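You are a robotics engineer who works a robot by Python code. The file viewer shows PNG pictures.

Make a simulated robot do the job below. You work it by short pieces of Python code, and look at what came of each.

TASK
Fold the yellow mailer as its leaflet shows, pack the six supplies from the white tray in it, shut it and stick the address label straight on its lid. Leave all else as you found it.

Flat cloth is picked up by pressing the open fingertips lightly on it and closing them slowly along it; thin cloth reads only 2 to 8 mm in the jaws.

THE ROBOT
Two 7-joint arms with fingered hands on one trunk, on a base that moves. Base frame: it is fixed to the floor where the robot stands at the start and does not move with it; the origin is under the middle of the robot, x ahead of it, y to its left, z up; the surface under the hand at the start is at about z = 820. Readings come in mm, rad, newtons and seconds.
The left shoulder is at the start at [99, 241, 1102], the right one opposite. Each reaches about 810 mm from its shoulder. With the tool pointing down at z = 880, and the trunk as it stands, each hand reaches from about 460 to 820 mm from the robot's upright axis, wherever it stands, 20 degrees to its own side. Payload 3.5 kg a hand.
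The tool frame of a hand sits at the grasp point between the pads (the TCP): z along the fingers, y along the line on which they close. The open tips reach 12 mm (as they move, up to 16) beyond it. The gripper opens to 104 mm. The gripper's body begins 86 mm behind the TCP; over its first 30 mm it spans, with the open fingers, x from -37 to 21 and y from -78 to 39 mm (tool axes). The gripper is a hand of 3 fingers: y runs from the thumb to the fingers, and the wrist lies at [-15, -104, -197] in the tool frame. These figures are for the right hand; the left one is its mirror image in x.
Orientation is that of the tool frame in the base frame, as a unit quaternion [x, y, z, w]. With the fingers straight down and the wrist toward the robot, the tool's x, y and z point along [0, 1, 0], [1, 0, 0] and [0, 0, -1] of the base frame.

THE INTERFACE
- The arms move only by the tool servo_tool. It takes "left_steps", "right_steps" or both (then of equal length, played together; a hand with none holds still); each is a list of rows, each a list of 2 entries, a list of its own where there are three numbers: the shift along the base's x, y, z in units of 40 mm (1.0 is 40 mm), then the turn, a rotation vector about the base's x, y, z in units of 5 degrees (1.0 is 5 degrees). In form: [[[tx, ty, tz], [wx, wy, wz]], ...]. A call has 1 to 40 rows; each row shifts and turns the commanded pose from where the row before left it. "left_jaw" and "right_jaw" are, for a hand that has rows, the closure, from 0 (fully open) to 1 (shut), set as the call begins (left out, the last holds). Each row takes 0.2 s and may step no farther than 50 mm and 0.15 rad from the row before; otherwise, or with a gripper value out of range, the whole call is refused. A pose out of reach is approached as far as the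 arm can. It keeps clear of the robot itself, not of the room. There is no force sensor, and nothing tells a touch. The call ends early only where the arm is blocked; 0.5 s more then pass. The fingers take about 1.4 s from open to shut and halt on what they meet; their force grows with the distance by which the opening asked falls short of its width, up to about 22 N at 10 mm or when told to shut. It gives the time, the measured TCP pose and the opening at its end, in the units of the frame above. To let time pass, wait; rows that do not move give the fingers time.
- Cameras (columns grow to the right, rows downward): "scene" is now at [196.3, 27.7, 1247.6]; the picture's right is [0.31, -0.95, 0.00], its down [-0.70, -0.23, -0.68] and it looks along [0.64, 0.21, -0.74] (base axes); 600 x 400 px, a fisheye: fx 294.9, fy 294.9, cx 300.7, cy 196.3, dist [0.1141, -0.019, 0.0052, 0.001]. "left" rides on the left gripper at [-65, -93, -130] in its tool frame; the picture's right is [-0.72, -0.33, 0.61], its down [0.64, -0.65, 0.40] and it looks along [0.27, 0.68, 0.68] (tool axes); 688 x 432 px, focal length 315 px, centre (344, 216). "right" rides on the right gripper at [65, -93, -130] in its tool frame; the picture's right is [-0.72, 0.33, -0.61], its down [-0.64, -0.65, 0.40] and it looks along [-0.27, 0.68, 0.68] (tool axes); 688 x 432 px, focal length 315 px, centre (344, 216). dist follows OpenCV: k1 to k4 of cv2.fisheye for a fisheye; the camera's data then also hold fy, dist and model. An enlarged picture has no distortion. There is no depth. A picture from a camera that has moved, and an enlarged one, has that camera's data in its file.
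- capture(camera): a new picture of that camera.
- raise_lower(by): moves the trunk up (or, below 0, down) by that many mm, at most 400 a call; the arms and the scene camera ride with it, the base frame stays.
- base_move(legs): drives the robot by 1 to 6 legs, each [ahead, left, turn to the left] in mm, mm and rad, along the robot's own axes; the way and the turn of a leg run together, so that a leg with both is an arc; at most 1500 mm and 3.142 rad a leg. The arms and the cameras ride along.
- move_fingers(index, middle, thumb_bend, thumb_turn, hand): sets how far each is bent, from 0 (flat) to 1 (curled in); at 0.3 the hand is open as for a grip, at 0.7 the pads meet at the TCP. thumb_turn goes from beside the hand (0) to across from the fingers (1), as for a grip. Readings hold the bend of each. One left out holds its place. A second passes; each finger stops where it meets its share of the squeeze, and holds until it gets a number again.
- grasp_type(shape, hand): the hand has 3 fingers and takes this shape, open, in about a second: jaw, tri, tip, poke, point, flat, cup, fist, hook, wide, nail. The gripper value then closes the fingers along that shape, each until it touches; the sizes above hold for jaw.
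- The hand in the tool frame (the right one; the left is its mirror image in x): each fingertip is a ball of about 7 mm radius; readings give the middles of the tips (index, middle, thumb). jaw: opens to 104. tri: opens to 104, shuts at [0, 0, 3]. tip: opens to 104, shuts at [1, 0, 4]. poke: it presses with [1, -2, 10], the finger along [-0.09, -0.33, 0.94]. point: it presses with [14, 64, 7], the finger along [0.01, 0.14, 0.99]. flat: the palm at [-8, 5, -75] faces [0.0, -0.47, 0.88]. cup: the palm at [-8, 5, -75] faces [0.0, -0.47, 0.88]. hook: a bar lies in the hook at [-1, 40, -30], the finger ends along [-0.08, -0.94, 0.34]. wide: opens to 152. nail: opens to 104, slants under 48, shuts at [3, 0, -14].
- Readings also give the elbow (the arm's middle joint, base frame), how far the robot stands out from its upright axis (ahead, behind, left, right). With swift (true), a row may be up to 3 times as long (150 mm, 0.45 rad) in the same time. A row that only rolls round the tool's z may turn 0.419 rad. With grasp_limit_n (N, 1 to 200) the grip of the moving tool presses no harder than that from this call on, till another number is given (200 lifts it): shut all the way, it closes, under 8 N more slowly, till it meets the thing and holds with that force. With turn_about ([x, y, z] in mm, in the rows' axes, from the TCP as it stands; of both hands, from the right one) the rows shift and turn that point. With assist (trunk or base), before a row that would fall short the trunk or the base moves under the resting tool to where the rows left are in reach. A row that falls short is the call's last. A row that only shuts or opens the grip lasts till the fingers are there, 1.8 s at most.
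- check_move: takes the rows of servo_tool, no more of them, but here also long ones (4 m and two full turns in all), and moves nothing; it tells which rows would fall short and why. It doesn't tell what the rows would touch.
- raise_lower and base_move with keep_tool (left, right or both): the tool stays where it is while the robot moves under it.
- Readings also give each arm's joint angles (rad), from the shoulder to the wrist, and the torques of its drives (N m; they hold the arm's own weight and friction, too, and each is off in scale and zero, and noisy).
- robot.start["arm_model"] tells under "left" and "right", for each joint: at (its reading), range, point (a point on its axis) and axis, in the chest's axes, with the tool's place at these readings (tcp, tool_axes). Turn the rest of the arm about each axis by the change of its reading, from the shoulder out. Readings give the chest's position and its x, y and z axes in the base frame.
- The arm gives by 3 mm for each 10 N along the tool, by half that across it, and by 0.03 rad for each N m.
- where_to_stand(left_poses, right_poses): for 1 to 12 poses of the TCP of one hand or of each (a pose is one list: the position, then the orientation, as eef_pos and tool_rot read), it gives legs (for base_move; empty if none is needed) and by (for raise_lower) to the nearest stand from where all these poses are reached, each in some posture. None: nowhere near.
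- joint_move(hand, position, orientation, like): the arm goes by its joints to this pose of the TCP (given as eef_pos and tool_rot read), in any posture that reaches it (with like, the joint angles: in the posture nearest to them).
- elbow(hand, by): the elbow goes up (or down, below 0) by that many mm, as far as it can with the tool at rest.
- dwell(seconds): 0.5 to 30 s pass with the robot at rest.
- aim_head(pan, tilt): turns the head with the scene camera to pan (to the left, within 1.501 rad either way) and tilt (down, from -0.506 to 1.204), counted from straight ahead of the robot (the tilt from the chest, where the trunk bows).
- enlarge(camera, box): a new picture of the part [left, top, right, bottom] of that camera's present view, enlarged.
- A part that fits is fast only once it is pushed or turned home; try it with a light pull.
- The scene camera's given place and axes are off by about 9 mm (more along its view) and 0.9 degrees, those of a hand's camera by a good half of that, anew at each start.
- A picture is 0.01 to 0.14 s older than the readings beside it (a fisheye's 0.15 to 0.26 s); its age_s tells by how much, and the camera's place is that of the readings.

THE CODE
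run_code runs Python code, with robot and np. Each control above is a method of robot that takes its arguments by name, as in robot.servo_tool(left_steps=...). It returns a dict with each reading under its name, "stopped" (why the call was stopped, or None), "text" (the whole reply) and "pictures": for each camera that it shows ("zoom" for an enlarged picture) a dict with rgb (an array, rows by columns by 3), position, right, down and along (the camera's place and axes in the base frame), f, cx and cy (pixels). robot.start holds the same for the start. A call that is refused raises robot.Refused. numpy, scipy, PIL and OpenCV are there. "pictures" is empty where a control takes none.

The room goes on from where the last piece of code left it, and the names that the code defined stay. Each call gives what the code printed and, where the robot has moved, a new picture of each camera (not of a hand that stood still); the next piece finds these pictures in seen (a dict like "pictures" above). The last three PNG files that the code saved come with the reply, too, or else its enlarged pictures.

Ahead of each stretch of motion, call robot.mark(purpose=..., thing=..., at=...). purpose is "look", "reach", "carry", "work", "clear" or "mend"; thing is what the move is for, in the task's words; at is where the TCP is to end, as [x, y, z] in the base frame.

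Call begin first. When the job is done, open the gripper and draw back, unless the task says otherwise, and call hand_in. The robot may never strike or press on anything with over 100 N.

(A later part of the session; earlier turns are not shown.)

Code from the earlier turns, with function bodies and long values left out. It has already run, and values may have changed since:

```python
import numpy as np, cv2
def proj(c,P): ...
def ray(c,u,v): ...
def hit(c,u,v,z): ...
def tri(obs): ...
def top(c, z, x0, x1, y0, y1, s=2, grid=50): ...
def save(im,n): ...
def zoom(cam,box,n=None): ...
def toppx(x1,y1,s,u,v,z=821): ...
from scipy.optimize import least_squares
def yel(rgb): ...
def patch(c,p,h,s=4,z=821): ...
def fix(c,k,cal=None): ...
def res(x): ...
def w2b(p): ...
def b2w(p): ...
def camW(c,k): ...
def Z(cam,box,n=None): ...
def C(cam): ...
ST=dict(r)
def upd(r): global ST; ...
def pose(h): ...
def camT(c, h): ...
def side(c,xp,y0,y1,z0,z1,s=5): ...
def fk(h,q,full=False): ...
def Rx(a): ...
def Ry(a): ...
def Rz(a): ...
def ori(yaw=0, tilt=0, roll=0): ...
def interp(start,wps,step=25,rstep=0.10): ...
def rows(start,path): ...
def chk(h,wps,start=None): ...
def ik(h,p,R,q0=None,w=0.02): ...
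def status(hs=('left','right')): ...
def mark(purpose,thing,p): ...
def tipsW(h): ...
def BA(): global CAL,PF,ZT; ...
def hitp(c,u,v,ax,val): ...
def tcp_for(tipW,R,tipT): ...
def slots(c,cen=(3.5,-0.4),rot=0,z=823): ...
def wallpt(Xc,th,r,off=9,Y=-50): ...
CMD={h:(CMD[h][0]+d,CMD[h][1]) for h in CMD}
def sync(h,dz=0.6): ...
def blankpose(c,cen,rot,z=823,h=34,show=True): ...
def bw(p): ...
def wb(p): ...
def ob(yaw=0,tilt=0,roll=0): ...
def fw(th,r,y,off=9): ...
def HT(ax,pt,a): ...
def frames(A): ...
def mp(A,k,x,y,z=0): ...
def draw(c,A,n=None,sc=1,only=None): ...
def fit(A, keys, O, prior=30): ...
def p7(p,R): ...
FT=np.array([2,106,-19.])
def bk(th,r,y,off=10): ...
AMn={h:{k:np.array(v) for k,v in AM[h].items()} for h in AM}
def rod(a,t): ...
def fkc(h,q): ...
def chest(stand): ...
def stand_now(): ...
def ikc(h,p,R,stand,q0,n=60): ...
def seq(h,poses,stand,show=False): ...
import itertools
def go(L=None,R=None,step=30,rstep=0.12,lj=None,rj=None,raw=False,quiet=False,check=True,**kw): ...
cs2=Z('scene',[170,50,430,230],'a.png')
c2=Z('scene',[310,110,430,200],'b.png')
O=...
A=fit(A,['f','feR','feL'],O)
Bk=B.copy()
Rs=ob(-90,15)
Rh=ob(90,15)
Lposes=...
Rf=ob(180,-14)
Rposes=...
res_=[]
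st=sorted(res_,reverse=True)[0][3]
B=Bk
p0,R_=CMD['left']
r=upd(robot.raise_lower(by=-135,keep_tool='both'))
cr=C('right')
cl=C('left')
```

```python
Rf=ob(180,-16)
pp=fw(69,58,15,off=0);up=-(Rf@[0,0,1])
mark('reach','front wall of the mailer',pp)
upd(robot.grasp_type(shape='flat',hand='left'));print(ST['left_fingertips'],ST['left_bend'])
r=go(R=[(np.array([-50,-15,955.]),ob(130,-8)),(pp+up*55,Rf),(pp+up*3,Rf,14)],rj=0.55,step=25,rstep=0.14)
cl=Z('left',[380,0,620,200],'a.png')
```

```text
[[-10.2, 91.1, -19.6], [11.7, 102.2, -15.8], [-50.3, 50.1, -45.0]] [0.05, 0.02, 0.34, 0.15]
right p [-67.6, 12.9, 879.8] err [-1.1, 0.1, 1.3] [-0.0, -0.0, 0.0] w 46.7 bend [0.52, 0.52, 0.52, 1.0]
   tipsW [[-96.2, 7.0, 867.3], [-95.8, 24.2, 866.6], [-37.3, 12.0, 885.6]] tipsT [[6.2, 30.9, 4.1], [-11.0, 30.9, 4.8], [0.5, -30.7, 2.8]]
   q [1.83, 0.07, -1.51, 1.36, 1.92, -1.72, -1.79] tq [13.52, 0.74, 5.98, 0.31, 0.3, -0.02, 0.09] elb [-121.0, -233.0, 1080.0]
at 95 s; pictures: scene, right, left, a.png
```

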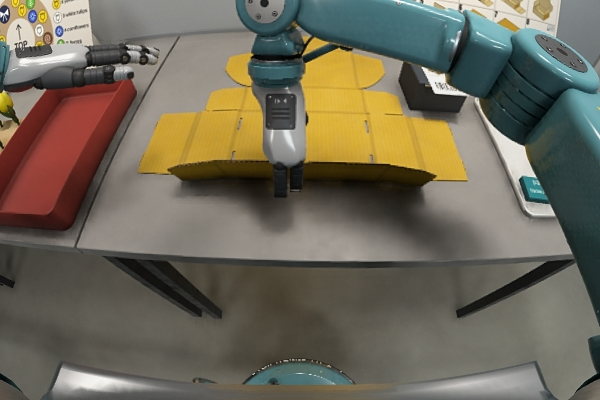

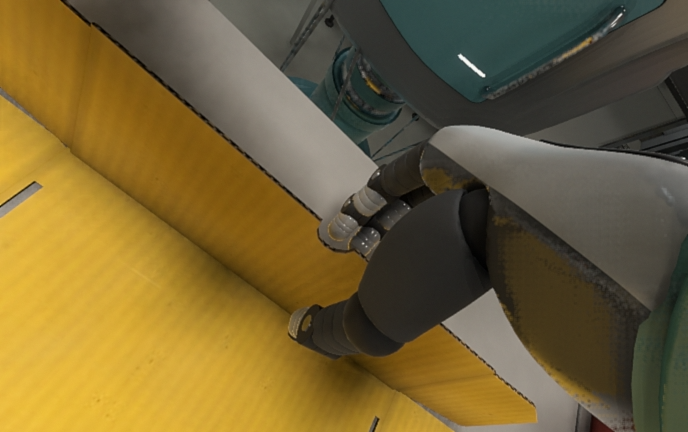

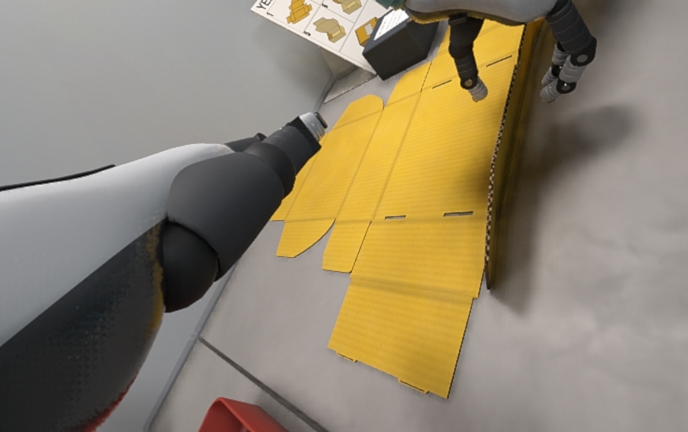

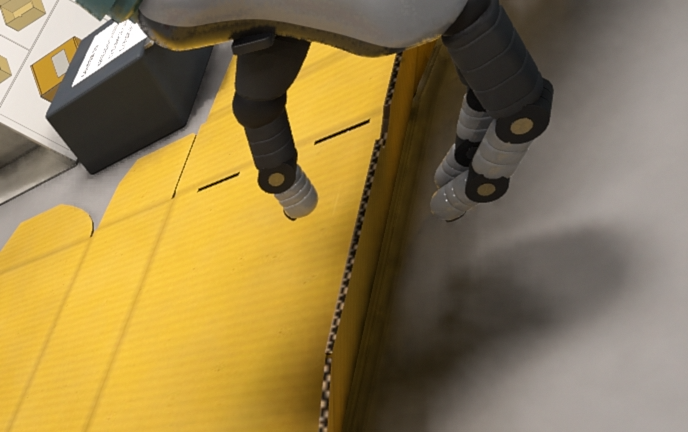

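```python
mark('carry','yellow mailer',[-226,15,900])
r=go(R=[CMD['right']]*4,raw=True,rj=1.0)
p0=CMD['right'][0].copy();Rf=ori(180,-14)
r=go(R=[(p0+[-15,0,15],Rf),(np.array([-226,15,p0[2]+25]),Rf)],step=22)
print(ST['left_fingertips'])
cs=Z('scene',[90,60,510,340],'a.png');c4=Z('scene',[0,60,160,250],'b.png')
```

```text
right p [-67.6, 12.8, 879.5] err [-1.1, -0.0, 1.0] [0.0, 0.0, 0.0] w 0.0 bend [0.7, 0.71, 0.7, 1.0]
   tipsW [[-70.4, 6.8, 874.0], [-71.2, 22.1, 873.8], [-59.4, 12.5, 878.8]] tipsT [[6.0, 4.2, 4.5], [-9.3, 5.2, 4.5], [0.2, -7.7, 2.9]]
   q [1.83, 0.07, -1.51, 1.36, 1.92, -1.72, -1.79] tq [14.17, 0.03, 5.85, 0.12, 0.34, -0.14, 0.01] elb [-121.0, -233.0, 1080.0]
right p [-224.9, 12.2, 902.4] err [1.1, -2.8, -1.1] [-0.1, -0.0, -0.1] w 0.0 bend [0.7, 0.71, 0.7, 1.0]
   tipsW [[-227.9, 6.2, 897.0], [-228.8, 21.5, 896.7], [-216.7, 12.0, 901.5]] tipsT [[6.0, 4.2, 4.5], [-9.3, 5.2, 4.5], [0.2, -7.7, 2.9]]
   q [1.87, 0.12, -1.47, 1.95, 2.04, -1.54, -1.27] tq [11.64, 0.29, 6.42, -0.32, 0.5, 0.12, 0.06] elb [-125.0, -246.0, 1095.0]
[[-10.7, 95.9, -24.7], [10.5, 105.6, -20.0], [-40.4, 55.9, -46.4]]
at 100 s; pictures: scene, right, a.png, b.png
```

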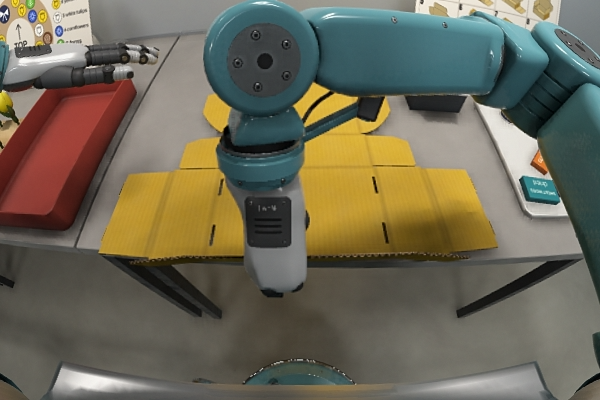

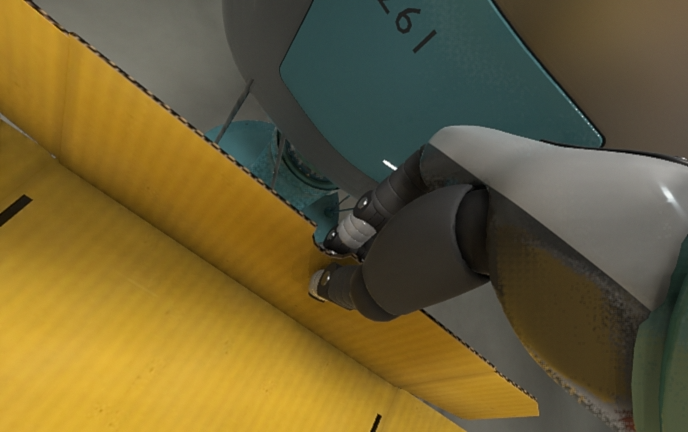

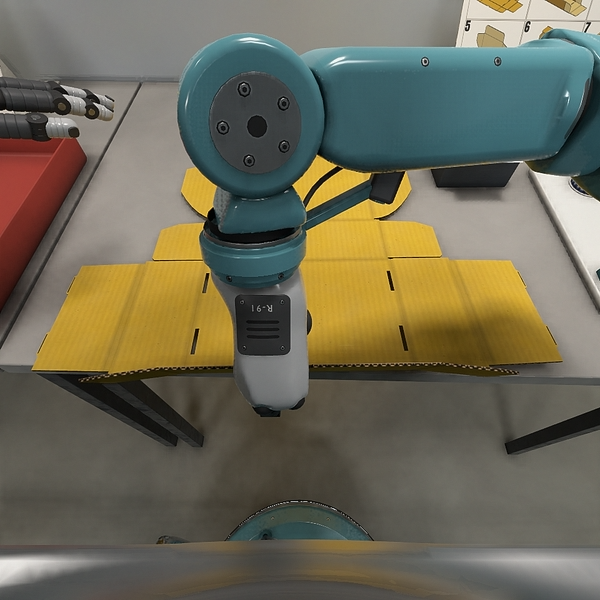

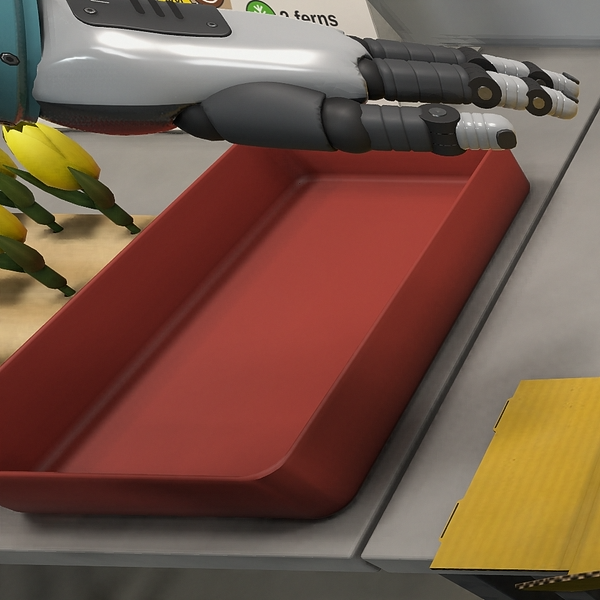

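```python
pb=hit(c4,400,418,820);print(pb,hitp(c4,330,400,1,pb[1]-2),hitp(c4,300,450,1,pb[1]-2),hit(c4,70,225,880))
B=np.array([-121,0,0.]);FT=np.array([0,101,-22.])
Rs=ob(-90,8)
mark('work','yellow mailer',[-222,15,985])
Rf=ori(180,-10)
r=go(R=[(np.array([-222,15,985.]),Rf)],L=[(tcp_for([40,240,975],ob(-80,10),FT),ob(-80,10)),(tcp_for([72,235,900],Rs,FT),Rs)],step=20)
cs=Z('scene',[90,40,510,320],'a.png');cl=C('left')
```

```text
[-77.  397.8 820. ] [-100.6  395.8  876. ] [-139.3  395.8  874.6] [ 68.5 696.3 880. ]
left p [70.7, 333.0, 861.9] err [-1.3, 1.1, -2.3] [-0.0, -0.0, 0.3] w 95.9 bend [0.0, 0.0, 0.7, 0.0]
   tipsW [[60.4, 241.4, 899.8], [81.7, 231.3, 896.5], [30.5, 283.9, 915.6]] tipsT [[-10.7, 95.9, -24.7], [10.5, 105.6, -20.0], [-40.4, 55.9, -46.4]]
   q [1.46, 0.58, -0.55, 0.67, 1.54, -1.84, -1.55] tq [9.63, 1.67, 3.9, 4.38, 0.57, 0.02, 0.14] elb [-185.0, 392.0, 1007.0]
right p [-221.6, 15.3, 986.5] err [0.4, 0.3, 1.5] [0.0, 0.0, 0.1] w 0.0 bend [0.7, 0.71, 0.7, 1.0]
   tipsW [[-225.0, 9.3, 981.3], [-226.0, 24.6, 981.2], [-213.3, 14.8, 985.5]] tipsT [[6.0, 4.2, 4.5], [-9.3, 5.2, 4.5], [0.5, -8.1, 2.4]]
   q [1.97, 0.09, -1.31, 1.8, 2.25, -1.68, -1.29] tq [11.67, 1.21, 5.88, -0.89, 0.46, 0.07, 0.07] elb [-127.0, -241.0, 1128.0]
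at 103 s; pictures: scene, right, left, a.png
```

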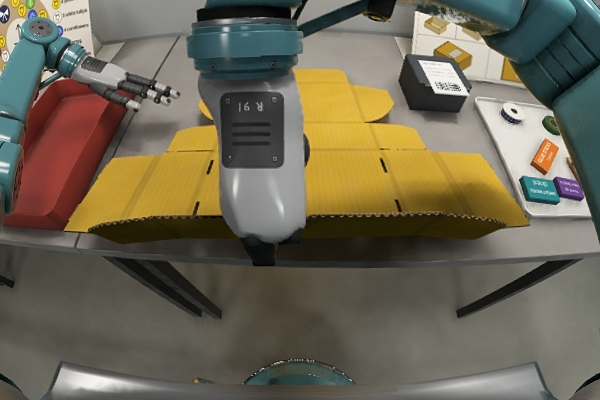

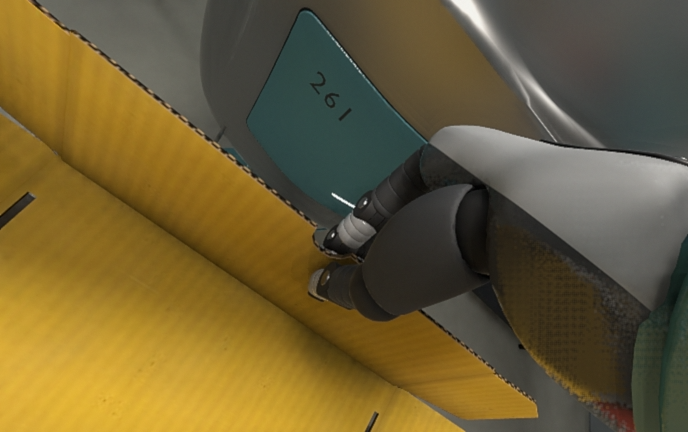

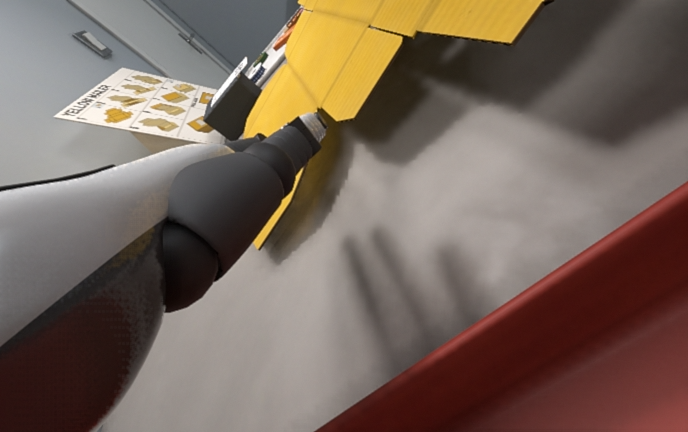

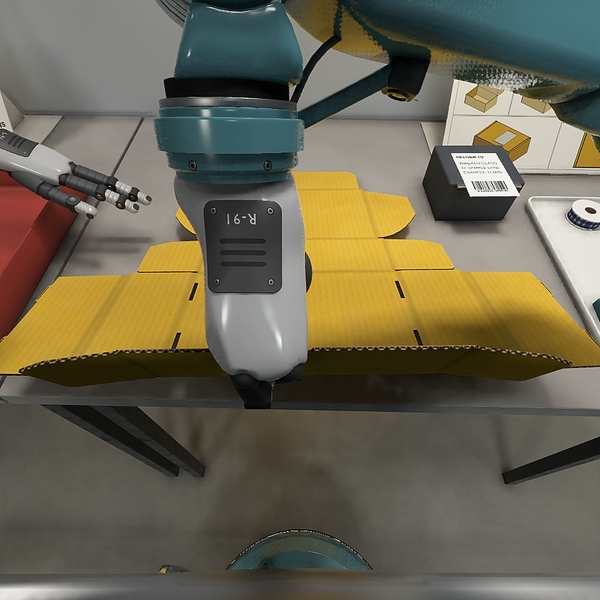

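```python
A.update(bx=-125,by=0,bz=905,pitch=13,yaw=0,roll=0,f=69)
O=[(cs,137,271,'beL',90,206),(cs,151,246,'beL',150,207.5),(cs,454,269,'beR',90,-206),(cs,440,243,'beR',150,-207.5),(cs,57,277,'iL',79,302),(cs,532,272,'iR',79,-302),(cs,415,214,'wR',240,-193),(cs,406,195,'wR',300,-193),(cs,399,289,'base',44.5,-125.3),(cs,194,291,'base',44.5,125.3),(cs,176,341,'base',-44.5,125.3),(cs,418,338,'base',-44.5,-125.3),
 (cl,403,36,'beL',90,206),(cl,354,118,'beL',150,207.5),(cl,334,121,'beL',162,183),(cl,257,250,'wL',300,193),(cl,513,43,'iL',79,302)]
A=fit(A,['bx','by','bz','yaw','pitch','roll','b','lid','oL','oR'],O)
for k,x,y in[('beL',162,183),('beL',150,207),('wL',172,130),('wL',205,172),('wL',240,193),('tuck',409,95),('iL',79,302)]:print(k,x,y,mp(A,k,x,y))
draw(cl,A,'a.png');draw(cs,A,'b.png')
c=Z('scene',[60,40,200,130],'c.png')
```

```text
{'bx': np.float64(-124.6), 'by': np.float64(4.1), 'bz': np.float64(912.3), 'yaw': np.float64(1.7), 'pitch': np.float64(16.1), 'roll': np.float64(-0.1), 'b': np.float64(3.9), 'lid': np.float64(0.8), 'oL': np.float64(-0.3), 'oR': np.float64(0.2)} res [0.5, -0.0, -1.0, 0.2, -0.9, -1.1, 0.3, 0.6, 2.0, 0.1, -1.9, -0.5, -0.4, -0.4, 0.1, 2.0, 0.9, -0.5, -2.0, -0.3, -3.9, 0.5, 2.5, 0.5, 0.0, 3.9, -0.7, -0.7, 2.3, -0.4, -0.3, -0.5, -0.2, -0.1]
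beL 162 183 [ 26.7 191.7 872.3]
beL 150 207 [ 14.2 215.4 874.8]
wL 172 130 [ 38.1 139.1 870.3]
wL 205 172 [ 69.2 182.  863.8]
wL 240 193 [102.8 204.  856.9]
tuck 409 95 [271.4 111.1 823.8]
iL 79 302 [-58.1 308.2 889.2]
at 103 s; pictures: a.png, b.png, c.png
```

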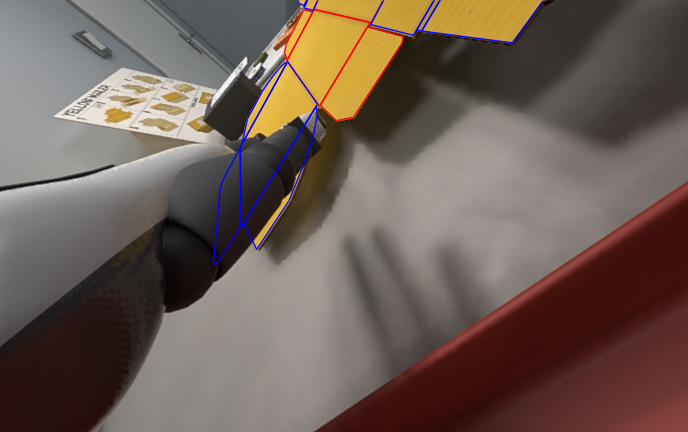

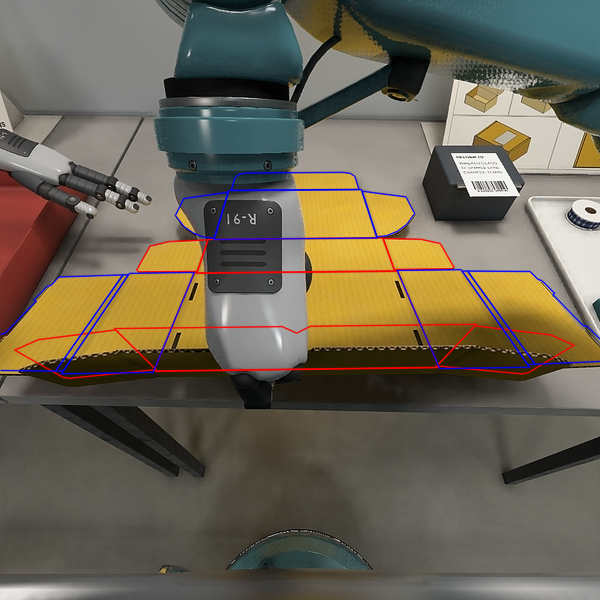

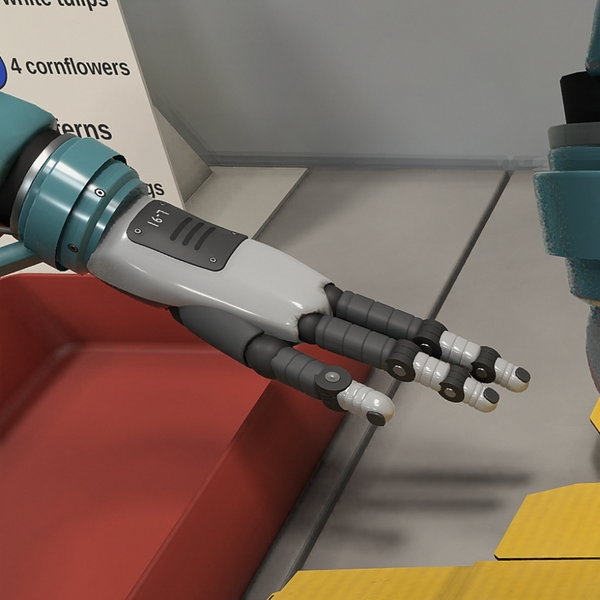

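```python
FT=np.array([0,105,-20.])
mark('reach','back wall of the mailer',tcp_for([57,118,834],ori(-90,13),FT))
R1=ori(-89,8);R2=ori(-89,13)
r=go(L=[(tcp_for([58,222,846],R1,FT),R1),(tcp_for([57,175,836],R1,FT),R1,16),(tcp_for([57,118,833],R2,FT),R2,14)],step=20)
cl=Z('left',[180,20,460,260],'a.png')
mark('carry','yellow mailer',[-222,13,878])
r=go(R=[(np.array([-221,13,879.]),ori(180,-12))],step=18)
cs=Z('scene',[90,60,510,340],'b.png')
```

```text
left p [55.3, 217.9, 789.8] err [0.0, 2.1, -0.1] [0.0, 0.2, 0.1] w 95.9 bend [0.0, 0.0, 0.7, 0.0]
   tipsW [[46.5, 129.8, 835.4], [68.2, 119.8, 831.9], [16.0, 173.1, 847.7]] tipsT [[-10.7, 95.9, -24.7], [10.8, 105.3, -19.0], [-40.4, 55.9, -46.4]]
   q [1.14, 0.52, -0.51, 1.06, 1.58, -1.6, -1.34] tq [9.25, 1.76, 5.1, 3.85, 0.58, 0.21, 0.07] elb [-209.0, 380.0, 928.0]
right p [-223.9, 13.0, 881.2] err [-2.9, -0.0, 2.2] [0.1, -0.1, -0.0] w 0.0 bend [0.7, 0.71, 0.7, 1.0]
   tipsW [[-227.0, 7.0, 875.9], [-227.8, 23.1, 875.6], [-216.7, 11.7, 880.0]] tipsT [[6.0, 4.2, 4.5], [-10.1, 5.0, 4.7], [1.3, -6.8, 2.7]]
   q [1.8, 0.12, -1.49, 1.93, 2.0, -1.54, -1.31] tq [11.53, -0.21, 5.65, -0.21, 0.29, -0.02, 0.04] elb [-122.0, -248.0, 1073.0]
at 108 s; pictures: scene, right, left, a.png, b.png
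```

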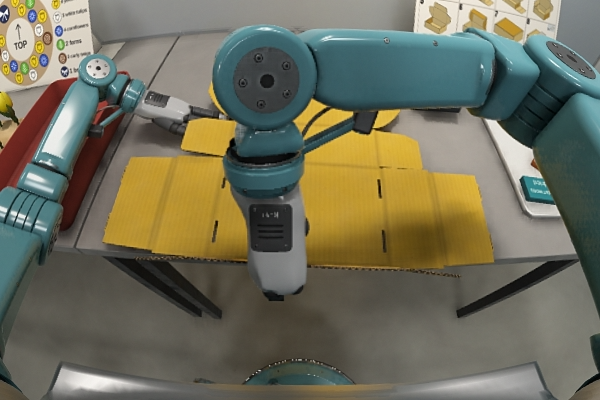

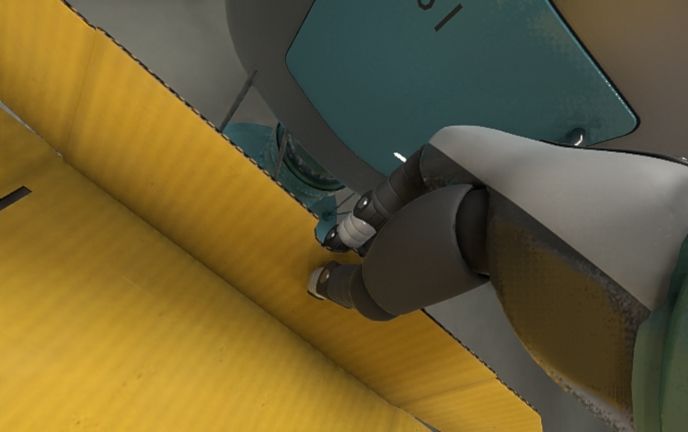

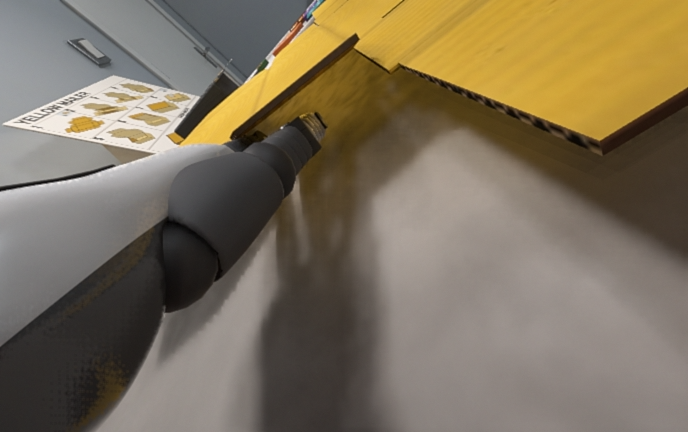

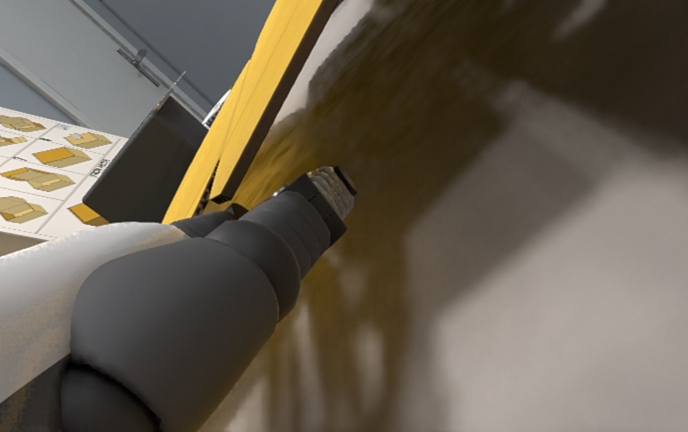

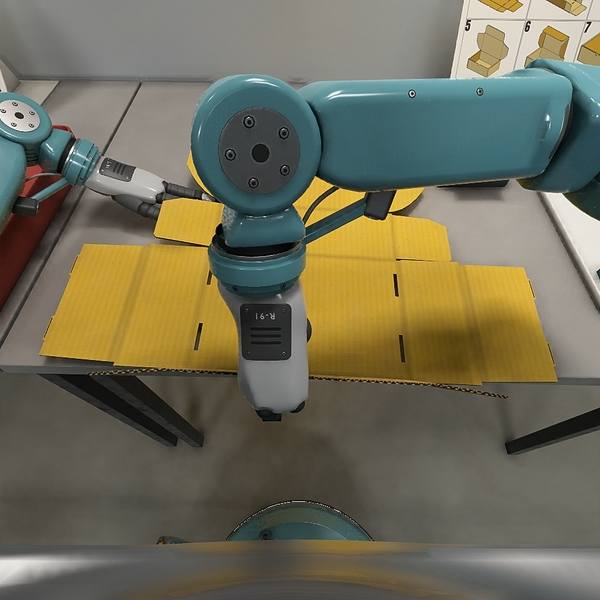

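```python
cl=C('left');cr=C('right')
A.update(bx=-121,by=0,bz=835,pitch=-8,yaw=-3,roll=0,f=78,b=0,lid=0,oL=0,oR=0,beL=0)
O=[(cs,154,236,'beL',90,206),(cs,163,200,'beL',150,207.5),(cs,451,260,'beR',90,-206),(cs,445,226,'beR',150,-207.5),(cs,84,244,'iL',79,302),(cs,39,354,'iL',-79,302),(cs,524,267,'iR',79,-302),(cs,557,381,'iR',-79,-302),(cs,396,286,'base',44.5,-125.3),(cs,198,337,'base',-44.5,125.3),(cs,402,348,'base',-44.5,-125.3),
 (cl,357,37,'beL',90,206),(cl,233,136,'beL',150,207.5),(cl,601,146,'iL',79,302),(cs,508,397,'feR',-150,-207.5),(cs,89,374,'feL',-150,207.5),(cr,97,29,'f',-167.5,-128),(cr,496,378,'f',-167.5,128)]
A=fit(A,['bx','by','bz','yaw','pitch','roll','b','beL','f','feL','feR'],O)
for k,x,y in[('beL',162,183),('wL',172,130),('wL',205,172),('base',-84,131),('base',-84,-131),('base',84,131),('base',84,-131),('base',-15,-40)]:print(k,x,y,mp(A,k,x,y))
draw(cl,A,'a.png');draw(cs,A,'b.png')
```

```text
{'bx': np.float64(-117.2), 'by': np.float64(-2.8), 'bz': np.float64(836.3), 'yaw': np.float64(-1.5), 'pitch': np.float64(-6.5), 'roll': np.float64(2.1), 'b': np.float64(0.9), 'beL': np.float64(11.8), 'f': np.float64(76.5), 'feL': np.float64(-6.4), 'feR': np.float64(-8.2)} res [0.6, 0.6, -0.1, 1.6, -0.3, -0.9, 0.8, -1.4, 1.5, 2.1, 3.4, 4.1, -4.1, 2.5, -5.1, 2.2, 0.5, -1.5, 0.8, 0.8, 0.5, 0.0, -5.7, 0.8, -0.5, 0.0, 0.2, -0.2, 0.3, 0.0, 0.4, 0.0, 0.2, 0.0, 7.4, 0.2]
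beL 162 183 [ 46.  174.3 873.6]
wL 172 130 [ 56.3 122.6 861.8]
wL 205 172 [ 89.9 163.7 867.6]
base -84 131 [-197.8  130.2  831.5]
base -84 -131 [-203.4 -131.6  822.1]
base 84 131 [-30.9 125.9 850.5]
base 84 -131 [ -36.6 -135.9  841.1]
base -15 -40 [-132.9  -42.4  833.2]
at 108 s; pictures: a.png, b.png
```

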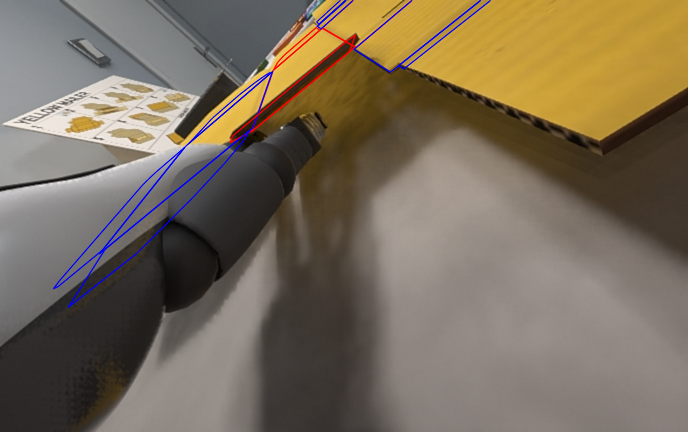

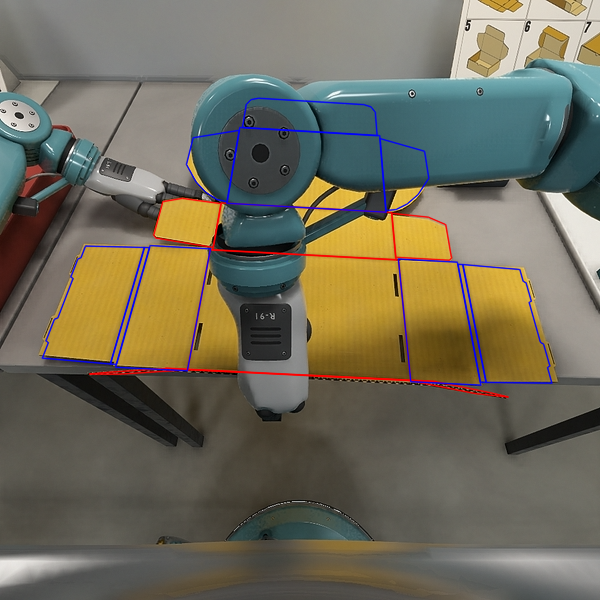

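```python
B=np.array([-117,-3,-1.5])
mark('clear','front wall of the mailer',[-225,13,940])
p0,R_=CMD['right']
r=go(R=[(p0,R_)]*2+interp(CMD['right'],[(p0+[-10,0,50],R_)],17),raw=True,rj=0.6,quiet=True)
Rh=ob(90,15);FTR=np.array([-10.5,105.6,-20.])
tgt=bw([-10,-35,850])
mark('reach','base of the mailer',tcp_for(tgt,Rh,FTR))
r=go(R=[(np.array([-190,-50,965.]),ob(135,-4)),(np.array([-140,-130,915.]),ob(97,8))],step=30,rstep=0.14,quiet=True)
upd(robot.grasp_type(shape='flat',hand='right'))
r=go(R=[(tcp_for(tgt+[0,0,10],Rh,FTR),Rh)],step=25)
cs=Z('scene',[90,40,510,320],'a.png')
```

```text
right p [-141.3, -135.6, 816.1] err [-0.4, -1.3, 2.7] [0.1, 0.1, -0.1] w 95.8 bend [0.0, 0.0, 0.32, 0.0]
   tipsW [[-149.0, -49.5, 865.7], [-126.5, -37.8, 863.2], [-181.6, -92.6, 875.6]] tipsT [[10.2, 95.8, -25.6], [-12.0, 107.0, -20.0], [41.6, 55.9, -46.5]]
   q [1.42, 1.19, -1.49, 2.2, 1.92, -0.69, -0.84] tq [7.63, 2.72, 5.4, 1.74, 0.42, 0.57, 0.06] elb [-293.0, -509.0, 1027.0]
at 116 s; pictures: scene, right, left, a.png
```

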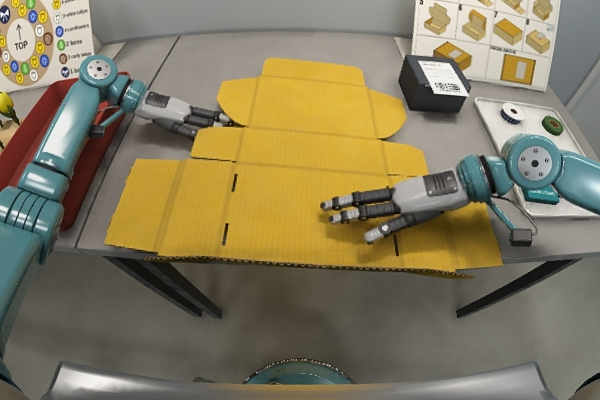

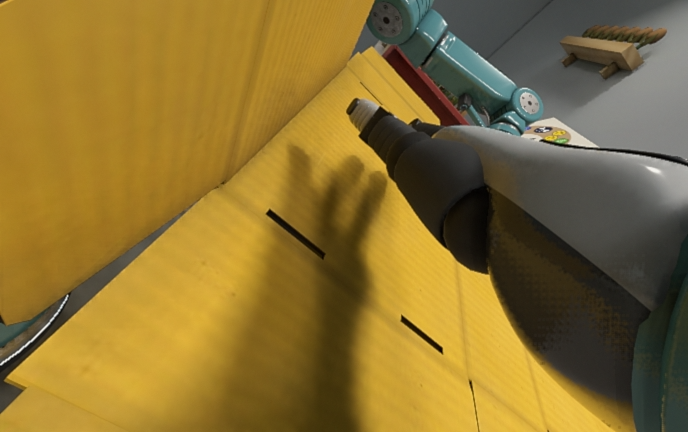

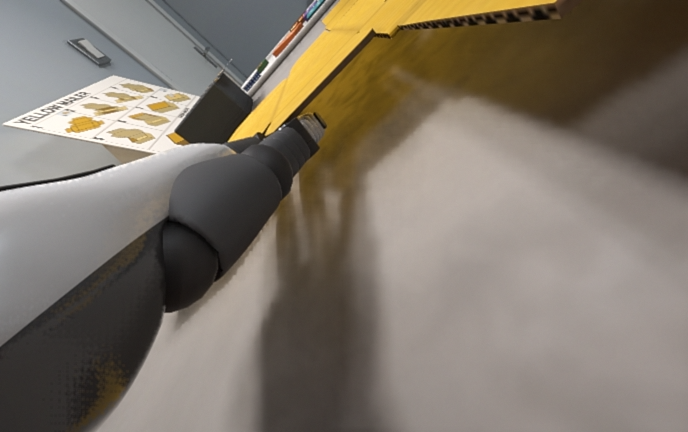

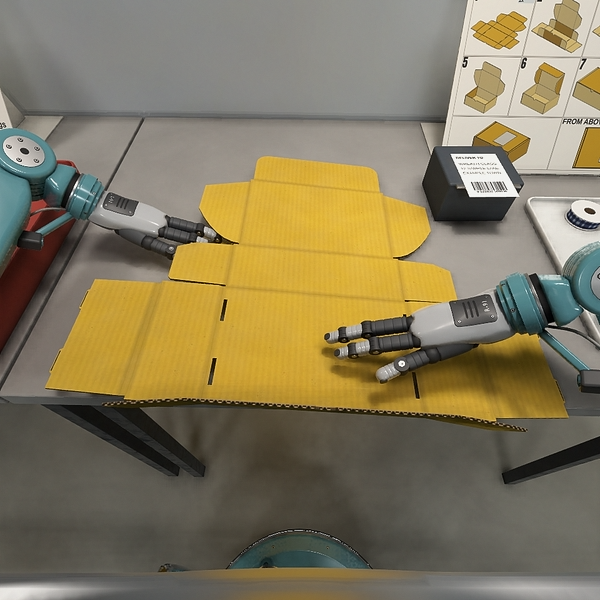

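```python
cl=C('left');cr=C('right')
O=[(cs,168,278,'beL',90,206),(cs,180,245,'beL',150,207.5),(cs,450,271,'beR',150,-207.5),(cs,95,279,'iL',79,302),(cs,46,387,'iL',-79,302),(cs,567,417,'iR',-79,-302),(cs,224,309,'base',44.5,125.3),(cs,212,371,'base',-44.5,125.3),(cs,417,385,'base',-44.5,-125.3),(cs,205,185,'wL',300,193),(cs,425,209,'wR',300,-193),
 (cr,296,234,'base',-44.5,-125.3),(cr,421,334,'base',44.5,-125.3),(cl,557,10,'iL',79,302),(cs,527,430,'feR',-150,-207.5),(cs,103,405,'feL',-150,207.5),(cs,312,408,'f',-167.5,0)]
A=fit(A,['bx','by','bz','yaw','pitch','roll','b','beL','f','lid'],O)
for k,x,y in[('beL',162,183),('wL',172,130),('wL',205,172),('base',-84,131),('base',-84,-131),('base',84,131),('base',84,-131),('base',-15,-40)]:print(k,x,y,mp(A,k,x,y))
draw(cs,A,'b.png');print(tipsW('left'))
```

```text
{'bx': np.float64(-126.4), 'by': np.float64(-20.5), 'bz': np.float64(839.4), 'yaw': np.float64(-0.8), 'pitch': np.float64(-0.5), 'roll': np.float64(4.9), 'b': np.float64(2.9), 'beL': np.float64(4.1), 'f': np.float64(73.5), 'lid': np.float64(-3.1)} res [0.6, -0.1, -3.3, 0.1, -0.6, -0.2, 0.6, 2.1, -0.6, 3.7, -4.8, 3.9, -1.0, 2.6, -0.3, 1.5, -0.8, 0.4, 0.5, 0.6, -0.6, -2.4, 0.5, 0.3, 0.6, 0.0, -0.3, 0.1, 1.7, 1.7, -1.0, -0.0, 14.4, -0.9]
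beL 162 183 [ 37.6 158.8 864.2]
wL 172 130 [ 47.2 106.3 856.1]
wL 205 172 [ 80.7 147.7 859.9]
base -84 131 [-208.6  111.2  849.8]
base -84 -131 [-212.1 -149.9  827.5]
base 84 131 [-40.7 108.9 851.2]
base 84 -131 [ -44.1 -152.2  828.9]
base -15 -40 [-141.9  -60.1  835.8]
[[ 46.  129.7 835.9]
 [ 67.2 118.  833.2]
 [ 16.5 171.9 848.5]]
at 116 s; pictures: b.png
```

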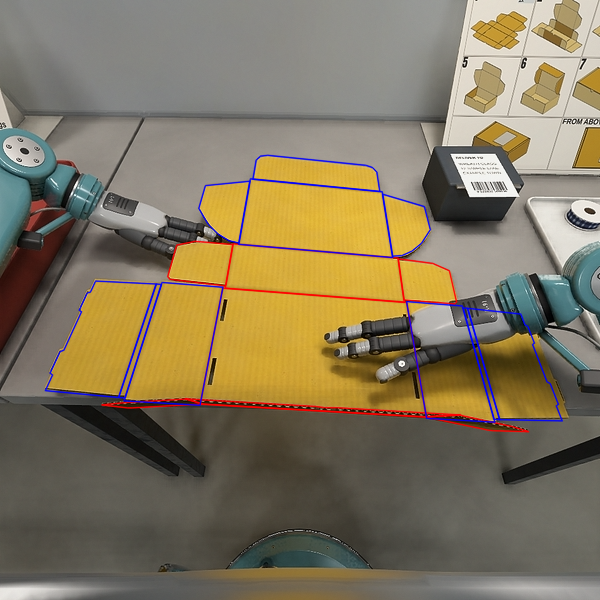

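```python
B=np.array([-126,-20,-0.8])
def flatR(slope,psi,roll,side=1):
    # side=+1: left hand pointing to -Y. psi>0 tips toward the robot; roll>0: back of hand turns toward the robot
    s,p=np.radians([slope,psi]);d=np.array([-np.cos(s)*np.sin(p),-side*np.cos(s)*np.cos(p),-np.sin(s)])
    m=np.array([0,0,1.])-d*d[2];m/=np.linalg.norm(m);w=np.cross(d,m);w=w if w[0]<0 else -w
    m=m*np.cos(np.radians(roll))+w*np.sin(np.radians(roll))
    a=np.radians(52);y=d*np.sin(a)+m*np.cos(a);z=d*np.cos(a)-m*np.sin(a)
    return Rz(B[2])@np.stack([np.cross(y,z),y,z],1)
FTL=np.array([10.5,105.6,-20.])
SCH=np.array([[20,22,0,22,108],[40,16,0,42,104],[60,14,4,62,95],[90,14,8,88,72],[115,15,8,103,55],[140,18,5,115,40],[150,18,5,118,40]])
def spat(th,r=112):
    s,ps,ro,y=[np.interp(th,SCH[:,0],SCH[:,i]) for i in range(1,5)];R=flatR(s,ps,ro)
    return (tcp_for(bk(th,r,y),R,FTL),R)
seq('left',[spat(t) for t in(20,40,60,90,115,140)],stand_now(),True)
Rh=ob(90,15);hold=lambda z:(tcp_for(bw([-8,-25,z]),Rh,FTR),Rh)
R1=flatR(22,0,8)
Lp=[(tcp_for([66,108,834],flatR(24,0,2),FTL),flatR(24,0,2)),(tcp_for([66,98,834],flatR(23,0,5),FTL),flatR(23,0,5)),(tcp_for([66,90,835],R1,FTL),R1),(tcp_for([66,88,836],flatR(22,0,13),FTL),flatR(22,0,13)),(tcp_for([66,88,838],flatR(22,0,18),FTL),flatR(22,0,18))]
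Rp=[hold(z) for z in(846,840,834,827,821)]
print(chk('left',Lp+[spat(t) for t in(20,40,60,90,115,140)])['text'])
mark('work','back wall of the mailer',spat(140)[0])
r=go(L=Lp+[spat(t) for t in(20,28,36,45)],R=Rp,raw=True)
cs=Z('scene',[90,40,510,320],'a.png')
```

```text
left [1.22, 0.53, -0.71, 1.04, 1.76, -1.39, -1.71] 0.0 0.61 wrist [72.0, 336.0, 964.0] elb [-204.0, 375.0, 944.0] 698
left [1.12, 0.55, -0.55, 1.19, 1.79, -1.34, -1.97] 0.0 0.67 wrist [52.0, 343.0, 972.0] elb [-221.0, 383.0, 925.0] 684
left [1.05, 0.5, -0.4, 1.3, 1.78, -1.38, -2.25] 0.0 0.63 wrist [39.0, 337.0, 989.0] elb [-227.0, 375.0, 910.0] 670
left [0.91, 0.4, -0.2, 1.57, 1.71, -1.45, -2.53] 0.0 0.47 wrist [-0.0, 314.0, 1005.0] elb [-245.0, 350.0, 874.0] 624
left [0.75, 0.33, -0.1, 1.83, 1.66, -1.46, -2.67] 0.0 0.33 wrist [-50.0, 298.0, 1000.0] elb [-277.0, 334.0, 840.0] 573
left [0.57, 0.34, -0.09, 2.06, 1.6, -1.39, -2.81] 0.0 0.19 wrist [-106.0, 281.0, 986.0] elb [-321.0, 336.0, 816.0] 517
every row is in reach
left fingertips at the last pose, as now bent (base frame): [[484.0, 399.0, 886.0], [466.0, 389.0, 900.0], [521.0, 436.0, 878.0]]
Traceback (most recent call last):
  File "code62", line 21, in <module>
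    r=go(L=Lp+[spat(t) for t in(20,28,36,45)],R=Rp,raw=True)
  File "code48", line 14, in go
    r=upd(robot.servo_tool(**a,**kw))
          ~~~~~~~~~~~~~~~~^^^^^^^^^^
Refused: row 9 steps farther than a row can; nothing moved
at 116 s; pictures: scene
```

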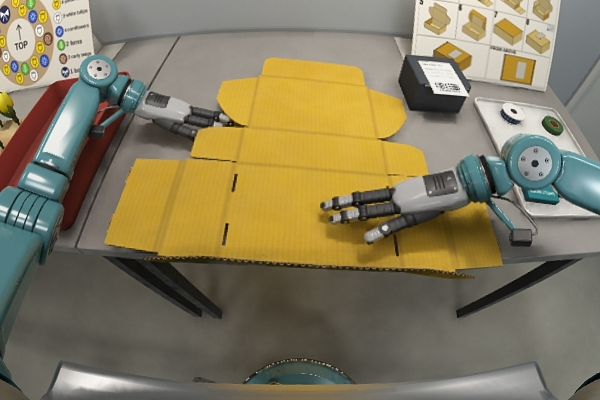

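```python
def swivel(h,p,R,stand=None):
    stand=stand or stand_now();pc,Rc=chest(stand);pl=(p-pc)@Rc;Rl_=Rc.T@R;rg=AMn[h]['range'];q=np.array(ST[h+'_joint angles']);out=[]
    for ez in(900,950,1000,1050):
        def f(q):
            P,Rt,pts,ax=fkc(h,q);return np.r_[(P-pl)/5,cv2.Rodrigues(Rt@Rl_.T)[0].ravel()*40,((Rc@pts[3]+pc)[2]-ez)/100]
        s=least_squares(f,np.clip(q,rg[:,0]+1e-3,rg[:,1]-1e-3),bounds=(rg[:,0],rg[:,1]));q=s.x;pts=fkc(h,q)[2]@Rc.T+pc
        print('  ',q.round(2).tolist(),np.linalg.norm(s.fun[:6]).round(2),pts[3].round().tolist())
SCH=np.array([[20,22,0,22,108],[40,17,0,40,102],[60,15,5,55,88],[90,15,10,68,62],[115,16,8,74,48],[140,20,4,78,38],[150,20,4,78,38]])
for t in(40,90,140): print(t);swivel('left',*spat(t))
```

```text
40
   [1.05, 0.38, -0.24, 1.2, 1.49, -1.55, -1.91] 0.0 [-217.0, 343.0, 900.0]
   [1.21, 0.64, -0.79, 1.2, 1.96, -1.23, -1.96] 0.0 [-219.0, 402.0, 950.0]
   [1.45, 0.75, -1.28, 1.2, 2.34, -1.03, -2.1] 0.0 [-214.0, 424.0, 1000.0]
   [1.72, 0.76, -1.77, 1.2, 2.76, -0.91, -2.31] 0.0 [-204.0, 426.0, 1050.0]
90
   [1.01, 0.5, -0.4, 1.53, 1.79, -1.38, -2.22] 0.0 [-235.0, 374.0, 900.0]
   [1.18, 0.71, -0.79, 1.53, 2.08, -1.13, -2.32] 0.0 [-235.0, 421.0, 950.0]
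   [1.42, 0.83, -1.18, 1.53, 2.38, -0.95, -2.47] 0.0 [-230.0, 442.0, 1000.0]
   [1.7, 0.86, -1.6, 1.53, 2.71, -0.84, -2.69] 0.0 [-224.0, 449.0, 1050.0]
140
   [0.78, 0.8, -0.53, 2.09, 1.69, -0.99, -2.1] 0.0 [-307.0, 443.0, 900.0]
   [0.99, 0.96, -0.83, 2.09, 1.84, -0.77, -2.15] 0.0 [-298.0, 473.0, 950.0]
   [1.29, 1.06, -1.21, 2.09, 2.03, -0.58, -2.27] 0.0 [-289.0, 488.0, 1000.0]
   [1.67, 1.09, -1.66, 2.09, 2.34, -0.42, -2.5] 0.0 [-278.0, 491.0, 1050.0]
at 116 s; pictures: none, as the robot has not moved
```

```python
mark('work','back wall of the mailer',spat(140)[0])
r=go(L=Lp+[spat(t) for t in(20,26,32,38,44,50)],R=Rp,raw=True)
cs=Z('scene',[90,20,510,300],'a.png')
```

```text
left p [96.1, 156.7, 860.4] err [-0.1, 1.8, -0.1] [0.1, 0.1, 0.1] w 0.1 bend [0.0, 0.0, 0.7, 0.0]
   tipsW [[26.4, 90.4, 887.0], [37.9, 72.9, 903.4], [14.8, 140.6, 874.6]] tipsT [[-11.4, 95.9, -25.2], [12.0, 107.9, -21.7], [-40.1, 57.0, -47.0]]
   q [1.06, 0.46, -0.37, 1.27, 1.66, -1.45, -2.0] tq [9.34, 0.42, 4.16, 6.29, 1.28, -0.09, 0.18] elb [-218.0, 363.0, 909.0]
right p [-149.1, -139.4, 783.8] err [-2.9, 2.2, 9.4] [2.8, -0.8, 0.4] w 95.8 bend [0.0, 0.0, 0.32, 0.01]
   tipsW [[-162.3, -54.6, 837.2], [-141.4, -42.4, 840.7], [-191.2, -100.1, 844.6]] tipsT [[13.1, 97.0, -25.1], [-7.8, 109.7, -24.4], [41.6, 55.9, -46.5]]
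   q [1.3, 1.2, -1.48, 2.16, 2.0, -0.63, -1.06] tq [4.34, 5.17, 2.09, -2.13, -1.33, -0.07, 0.23] elb [-305.0, -515.0, 1013.0]
at 118 s; pictures: scene, right, left, a.png
```

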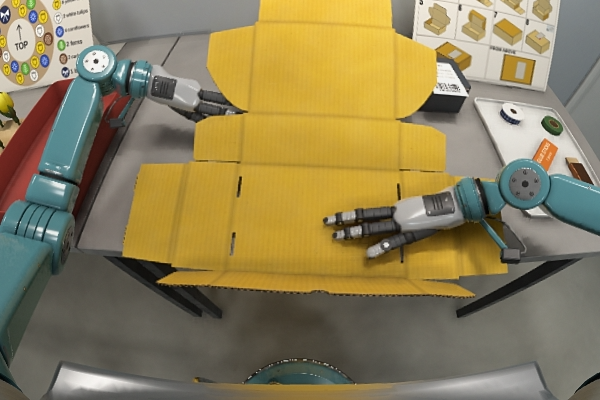

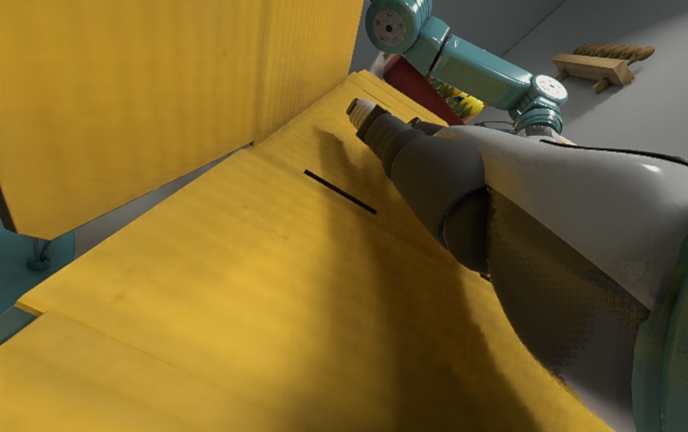

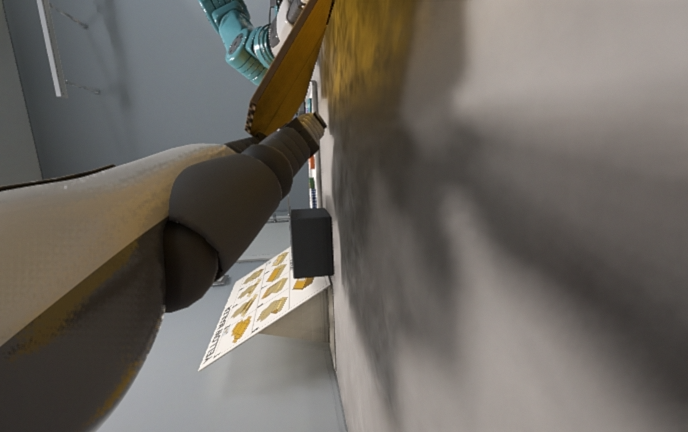

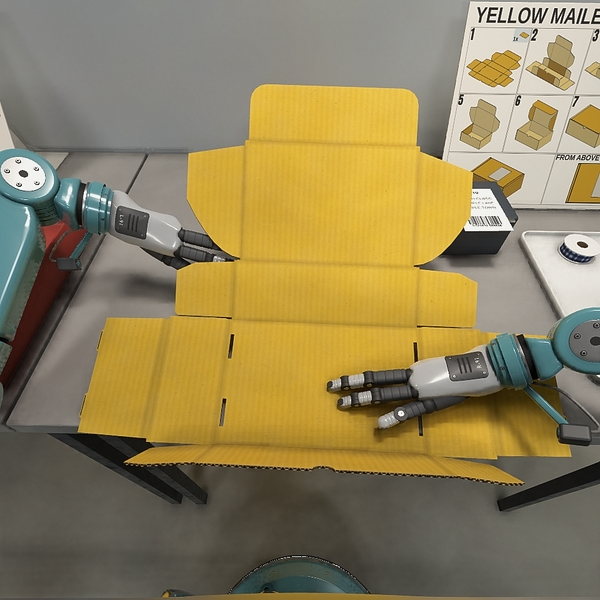

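```python
cl=C('left');cr=C('right')
A.update(b=35,pitch=-10,roll=0,bx=-145,by=-30,bz=832,beL=0,lid=0)
O=[(cs,175,314,'beL',90,206),(cs,178,269,'beL',150,207.5),(cs,477,283,'beR',150,-207.5),(cs,476,326,'beR',90,-206),(cs,107,317,'iL',79,302),(cs,77,432,'iL',-79,302),(cs,572,457,'iR',-79,-302),(cs,231,346,'base',44.5,125.3),(cs,223,412,'base',-44.5,125.3),(cs,420,425,'base',-44.5,-125.3),(cs,189,152,'wL',300,193),(cs,472,172,'wR',300,-193),(cs,246,140,'lid',331,119),(cs,419,148,'lid',331,-119),
 (cr,340,192,'base',-44.5,-125.3),(cs,525,484,'feR',-150,-207.5),(cs,122,463,'feL',-150,207.5),(cs,323,468,'f',-167.5,0),(cl,247,130,'beL',150,207.5)]
A=fit(A,['bx','by','bz','yaw','pitch','roll','b','beL','f','lid','wL'],O)
for k,x,y in[('base',-84,131),('base',-84,-131),('base',84,131),('base',84,-131),('base',0,-40)]:print(k,x,y,mp(A,k,x,y))
draw(cs,A,'b.png')
```

```text
{'bx': np.float64(-134.2), 'by': np.float64(-29.0), 'bz': np.float64(840.2), 'yaw': np.float64(-2.1), 'pitch': np.float64(-15.5), 'roll': np.float64(0.7), 'b': np.float64(16.2), 'beL': np.float64(1.1), 'f': np.float64(75.1), 'lid': np.float64(2.8), 'wL': np.float64(16.7)} res [0.7, -2.3, -0.9, -0.4, -0.3, -0.5, -1.9, -0.2, -0.5, -0.8, 0.6, 0.3, -4.7, 0.5, -0.5, -0.3, -0.5, -0.3, 0.6, -3.4, 0.4, -0.0, 0.3, 0.5, 0.7, 0.4, 0.5, -0.6, 0.5, -0.5, -0.2, 1.2, 1.4, -1.4, 1.2, 0.1, 0.9, -22.6]
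base -84 131 [-210.9  104.9  819.3]
base -84 -131 [-219.4 -157.   816.3]
base 84 131 [-49.   99.1 864.1]
base 84 -131 [ -57.6 -162.8  861.1]
base 0 -40 [-135.5  -68.9  839.8]
at 118 s; pictures: b.png
```

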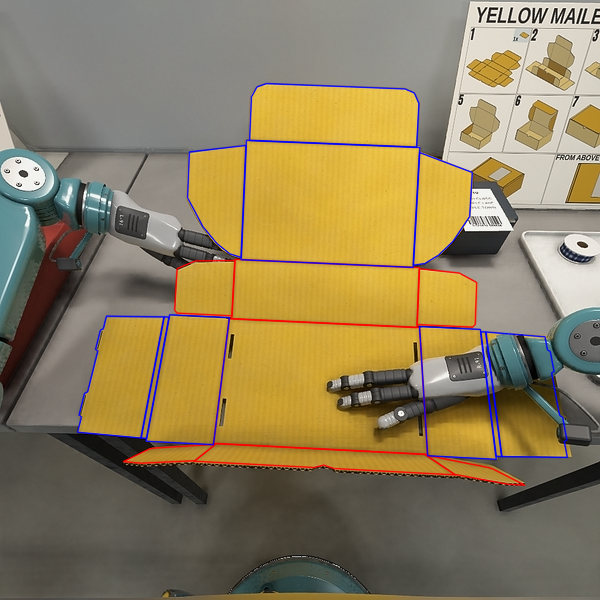

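```python
B=np.array([-132,-29,-2.1])
Rh=flatR(28,-15,-14,side=-1);print(Rh@[0,.788,.616],Rh@[1,0,0])
hold=lambda z,x=28:(tcp_for(bw([x,-50,z]),Rh,FTR),Rh)
mark('mend','base of the mailer',hold(808)[0])
Rp=interp(CMD['right'],[hold(822),hold(808)],9,0.06)
Lp=interp(CMD['left'],[spat(47)],4)
r=go(R=Rp,L=Lp,raw=True)
cs=Z('scene',[90,20,510,300],'a.png')
```

```text
[ 0.3  0.8 -0.5] [-0.9  0.4  0.2]
left p [94.6, 146.5, 855.8] err [-0.2, 2.0, 1.0] [0.4, 0.0, -0.1] w 95.9 bend [0.01, 0.01, 0.7, 0.0]
   tipsW [[26.4, 79.8, 882.1], [42.8, 64.0, 893.5], [13.9, 130.3, 872.6]] tipsT [[-12.3, 95.3, -23.5], [10.7, 102.7, -15.5], [-40.1, 57.0, -47.0]]
   q [1.07, 0.44, -0.39, 1.26, 1.64, -1.45, -1.96] tq [9.45, 0.54, 5.05, 5.24, 1.04, 0.13, 0.22] elb [-214.0, 360.0, 909.0]
right p [-164.1, -163.7, 783.9] err [-1.0, 1.5, 9.6] [3.1, -2.4, 0.5] w 95.8 bend [0.0, 0.0, 0.7, 0.0]
   tipsW [[-133.5, -81.6, 831.8], [-109.7, -78.0, 827.6], [-172.3, -111.7, 848.9]] tipsT [[12.5, 95.8, -25.2], [-8.6, 107.9, -22.3], [39.7, 57.0, -46.6]]
   q [1.31, 1.34, -1.56, 2.29, 1.69, -0.49, -0.43] tq [2.25, 4.05, 0.74, -2.16, -0.68, -1.17, 0.37] elb [-336.0, -528.0, 1031.0]
at 121 s; pictures: scene, right, left, a.png
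```

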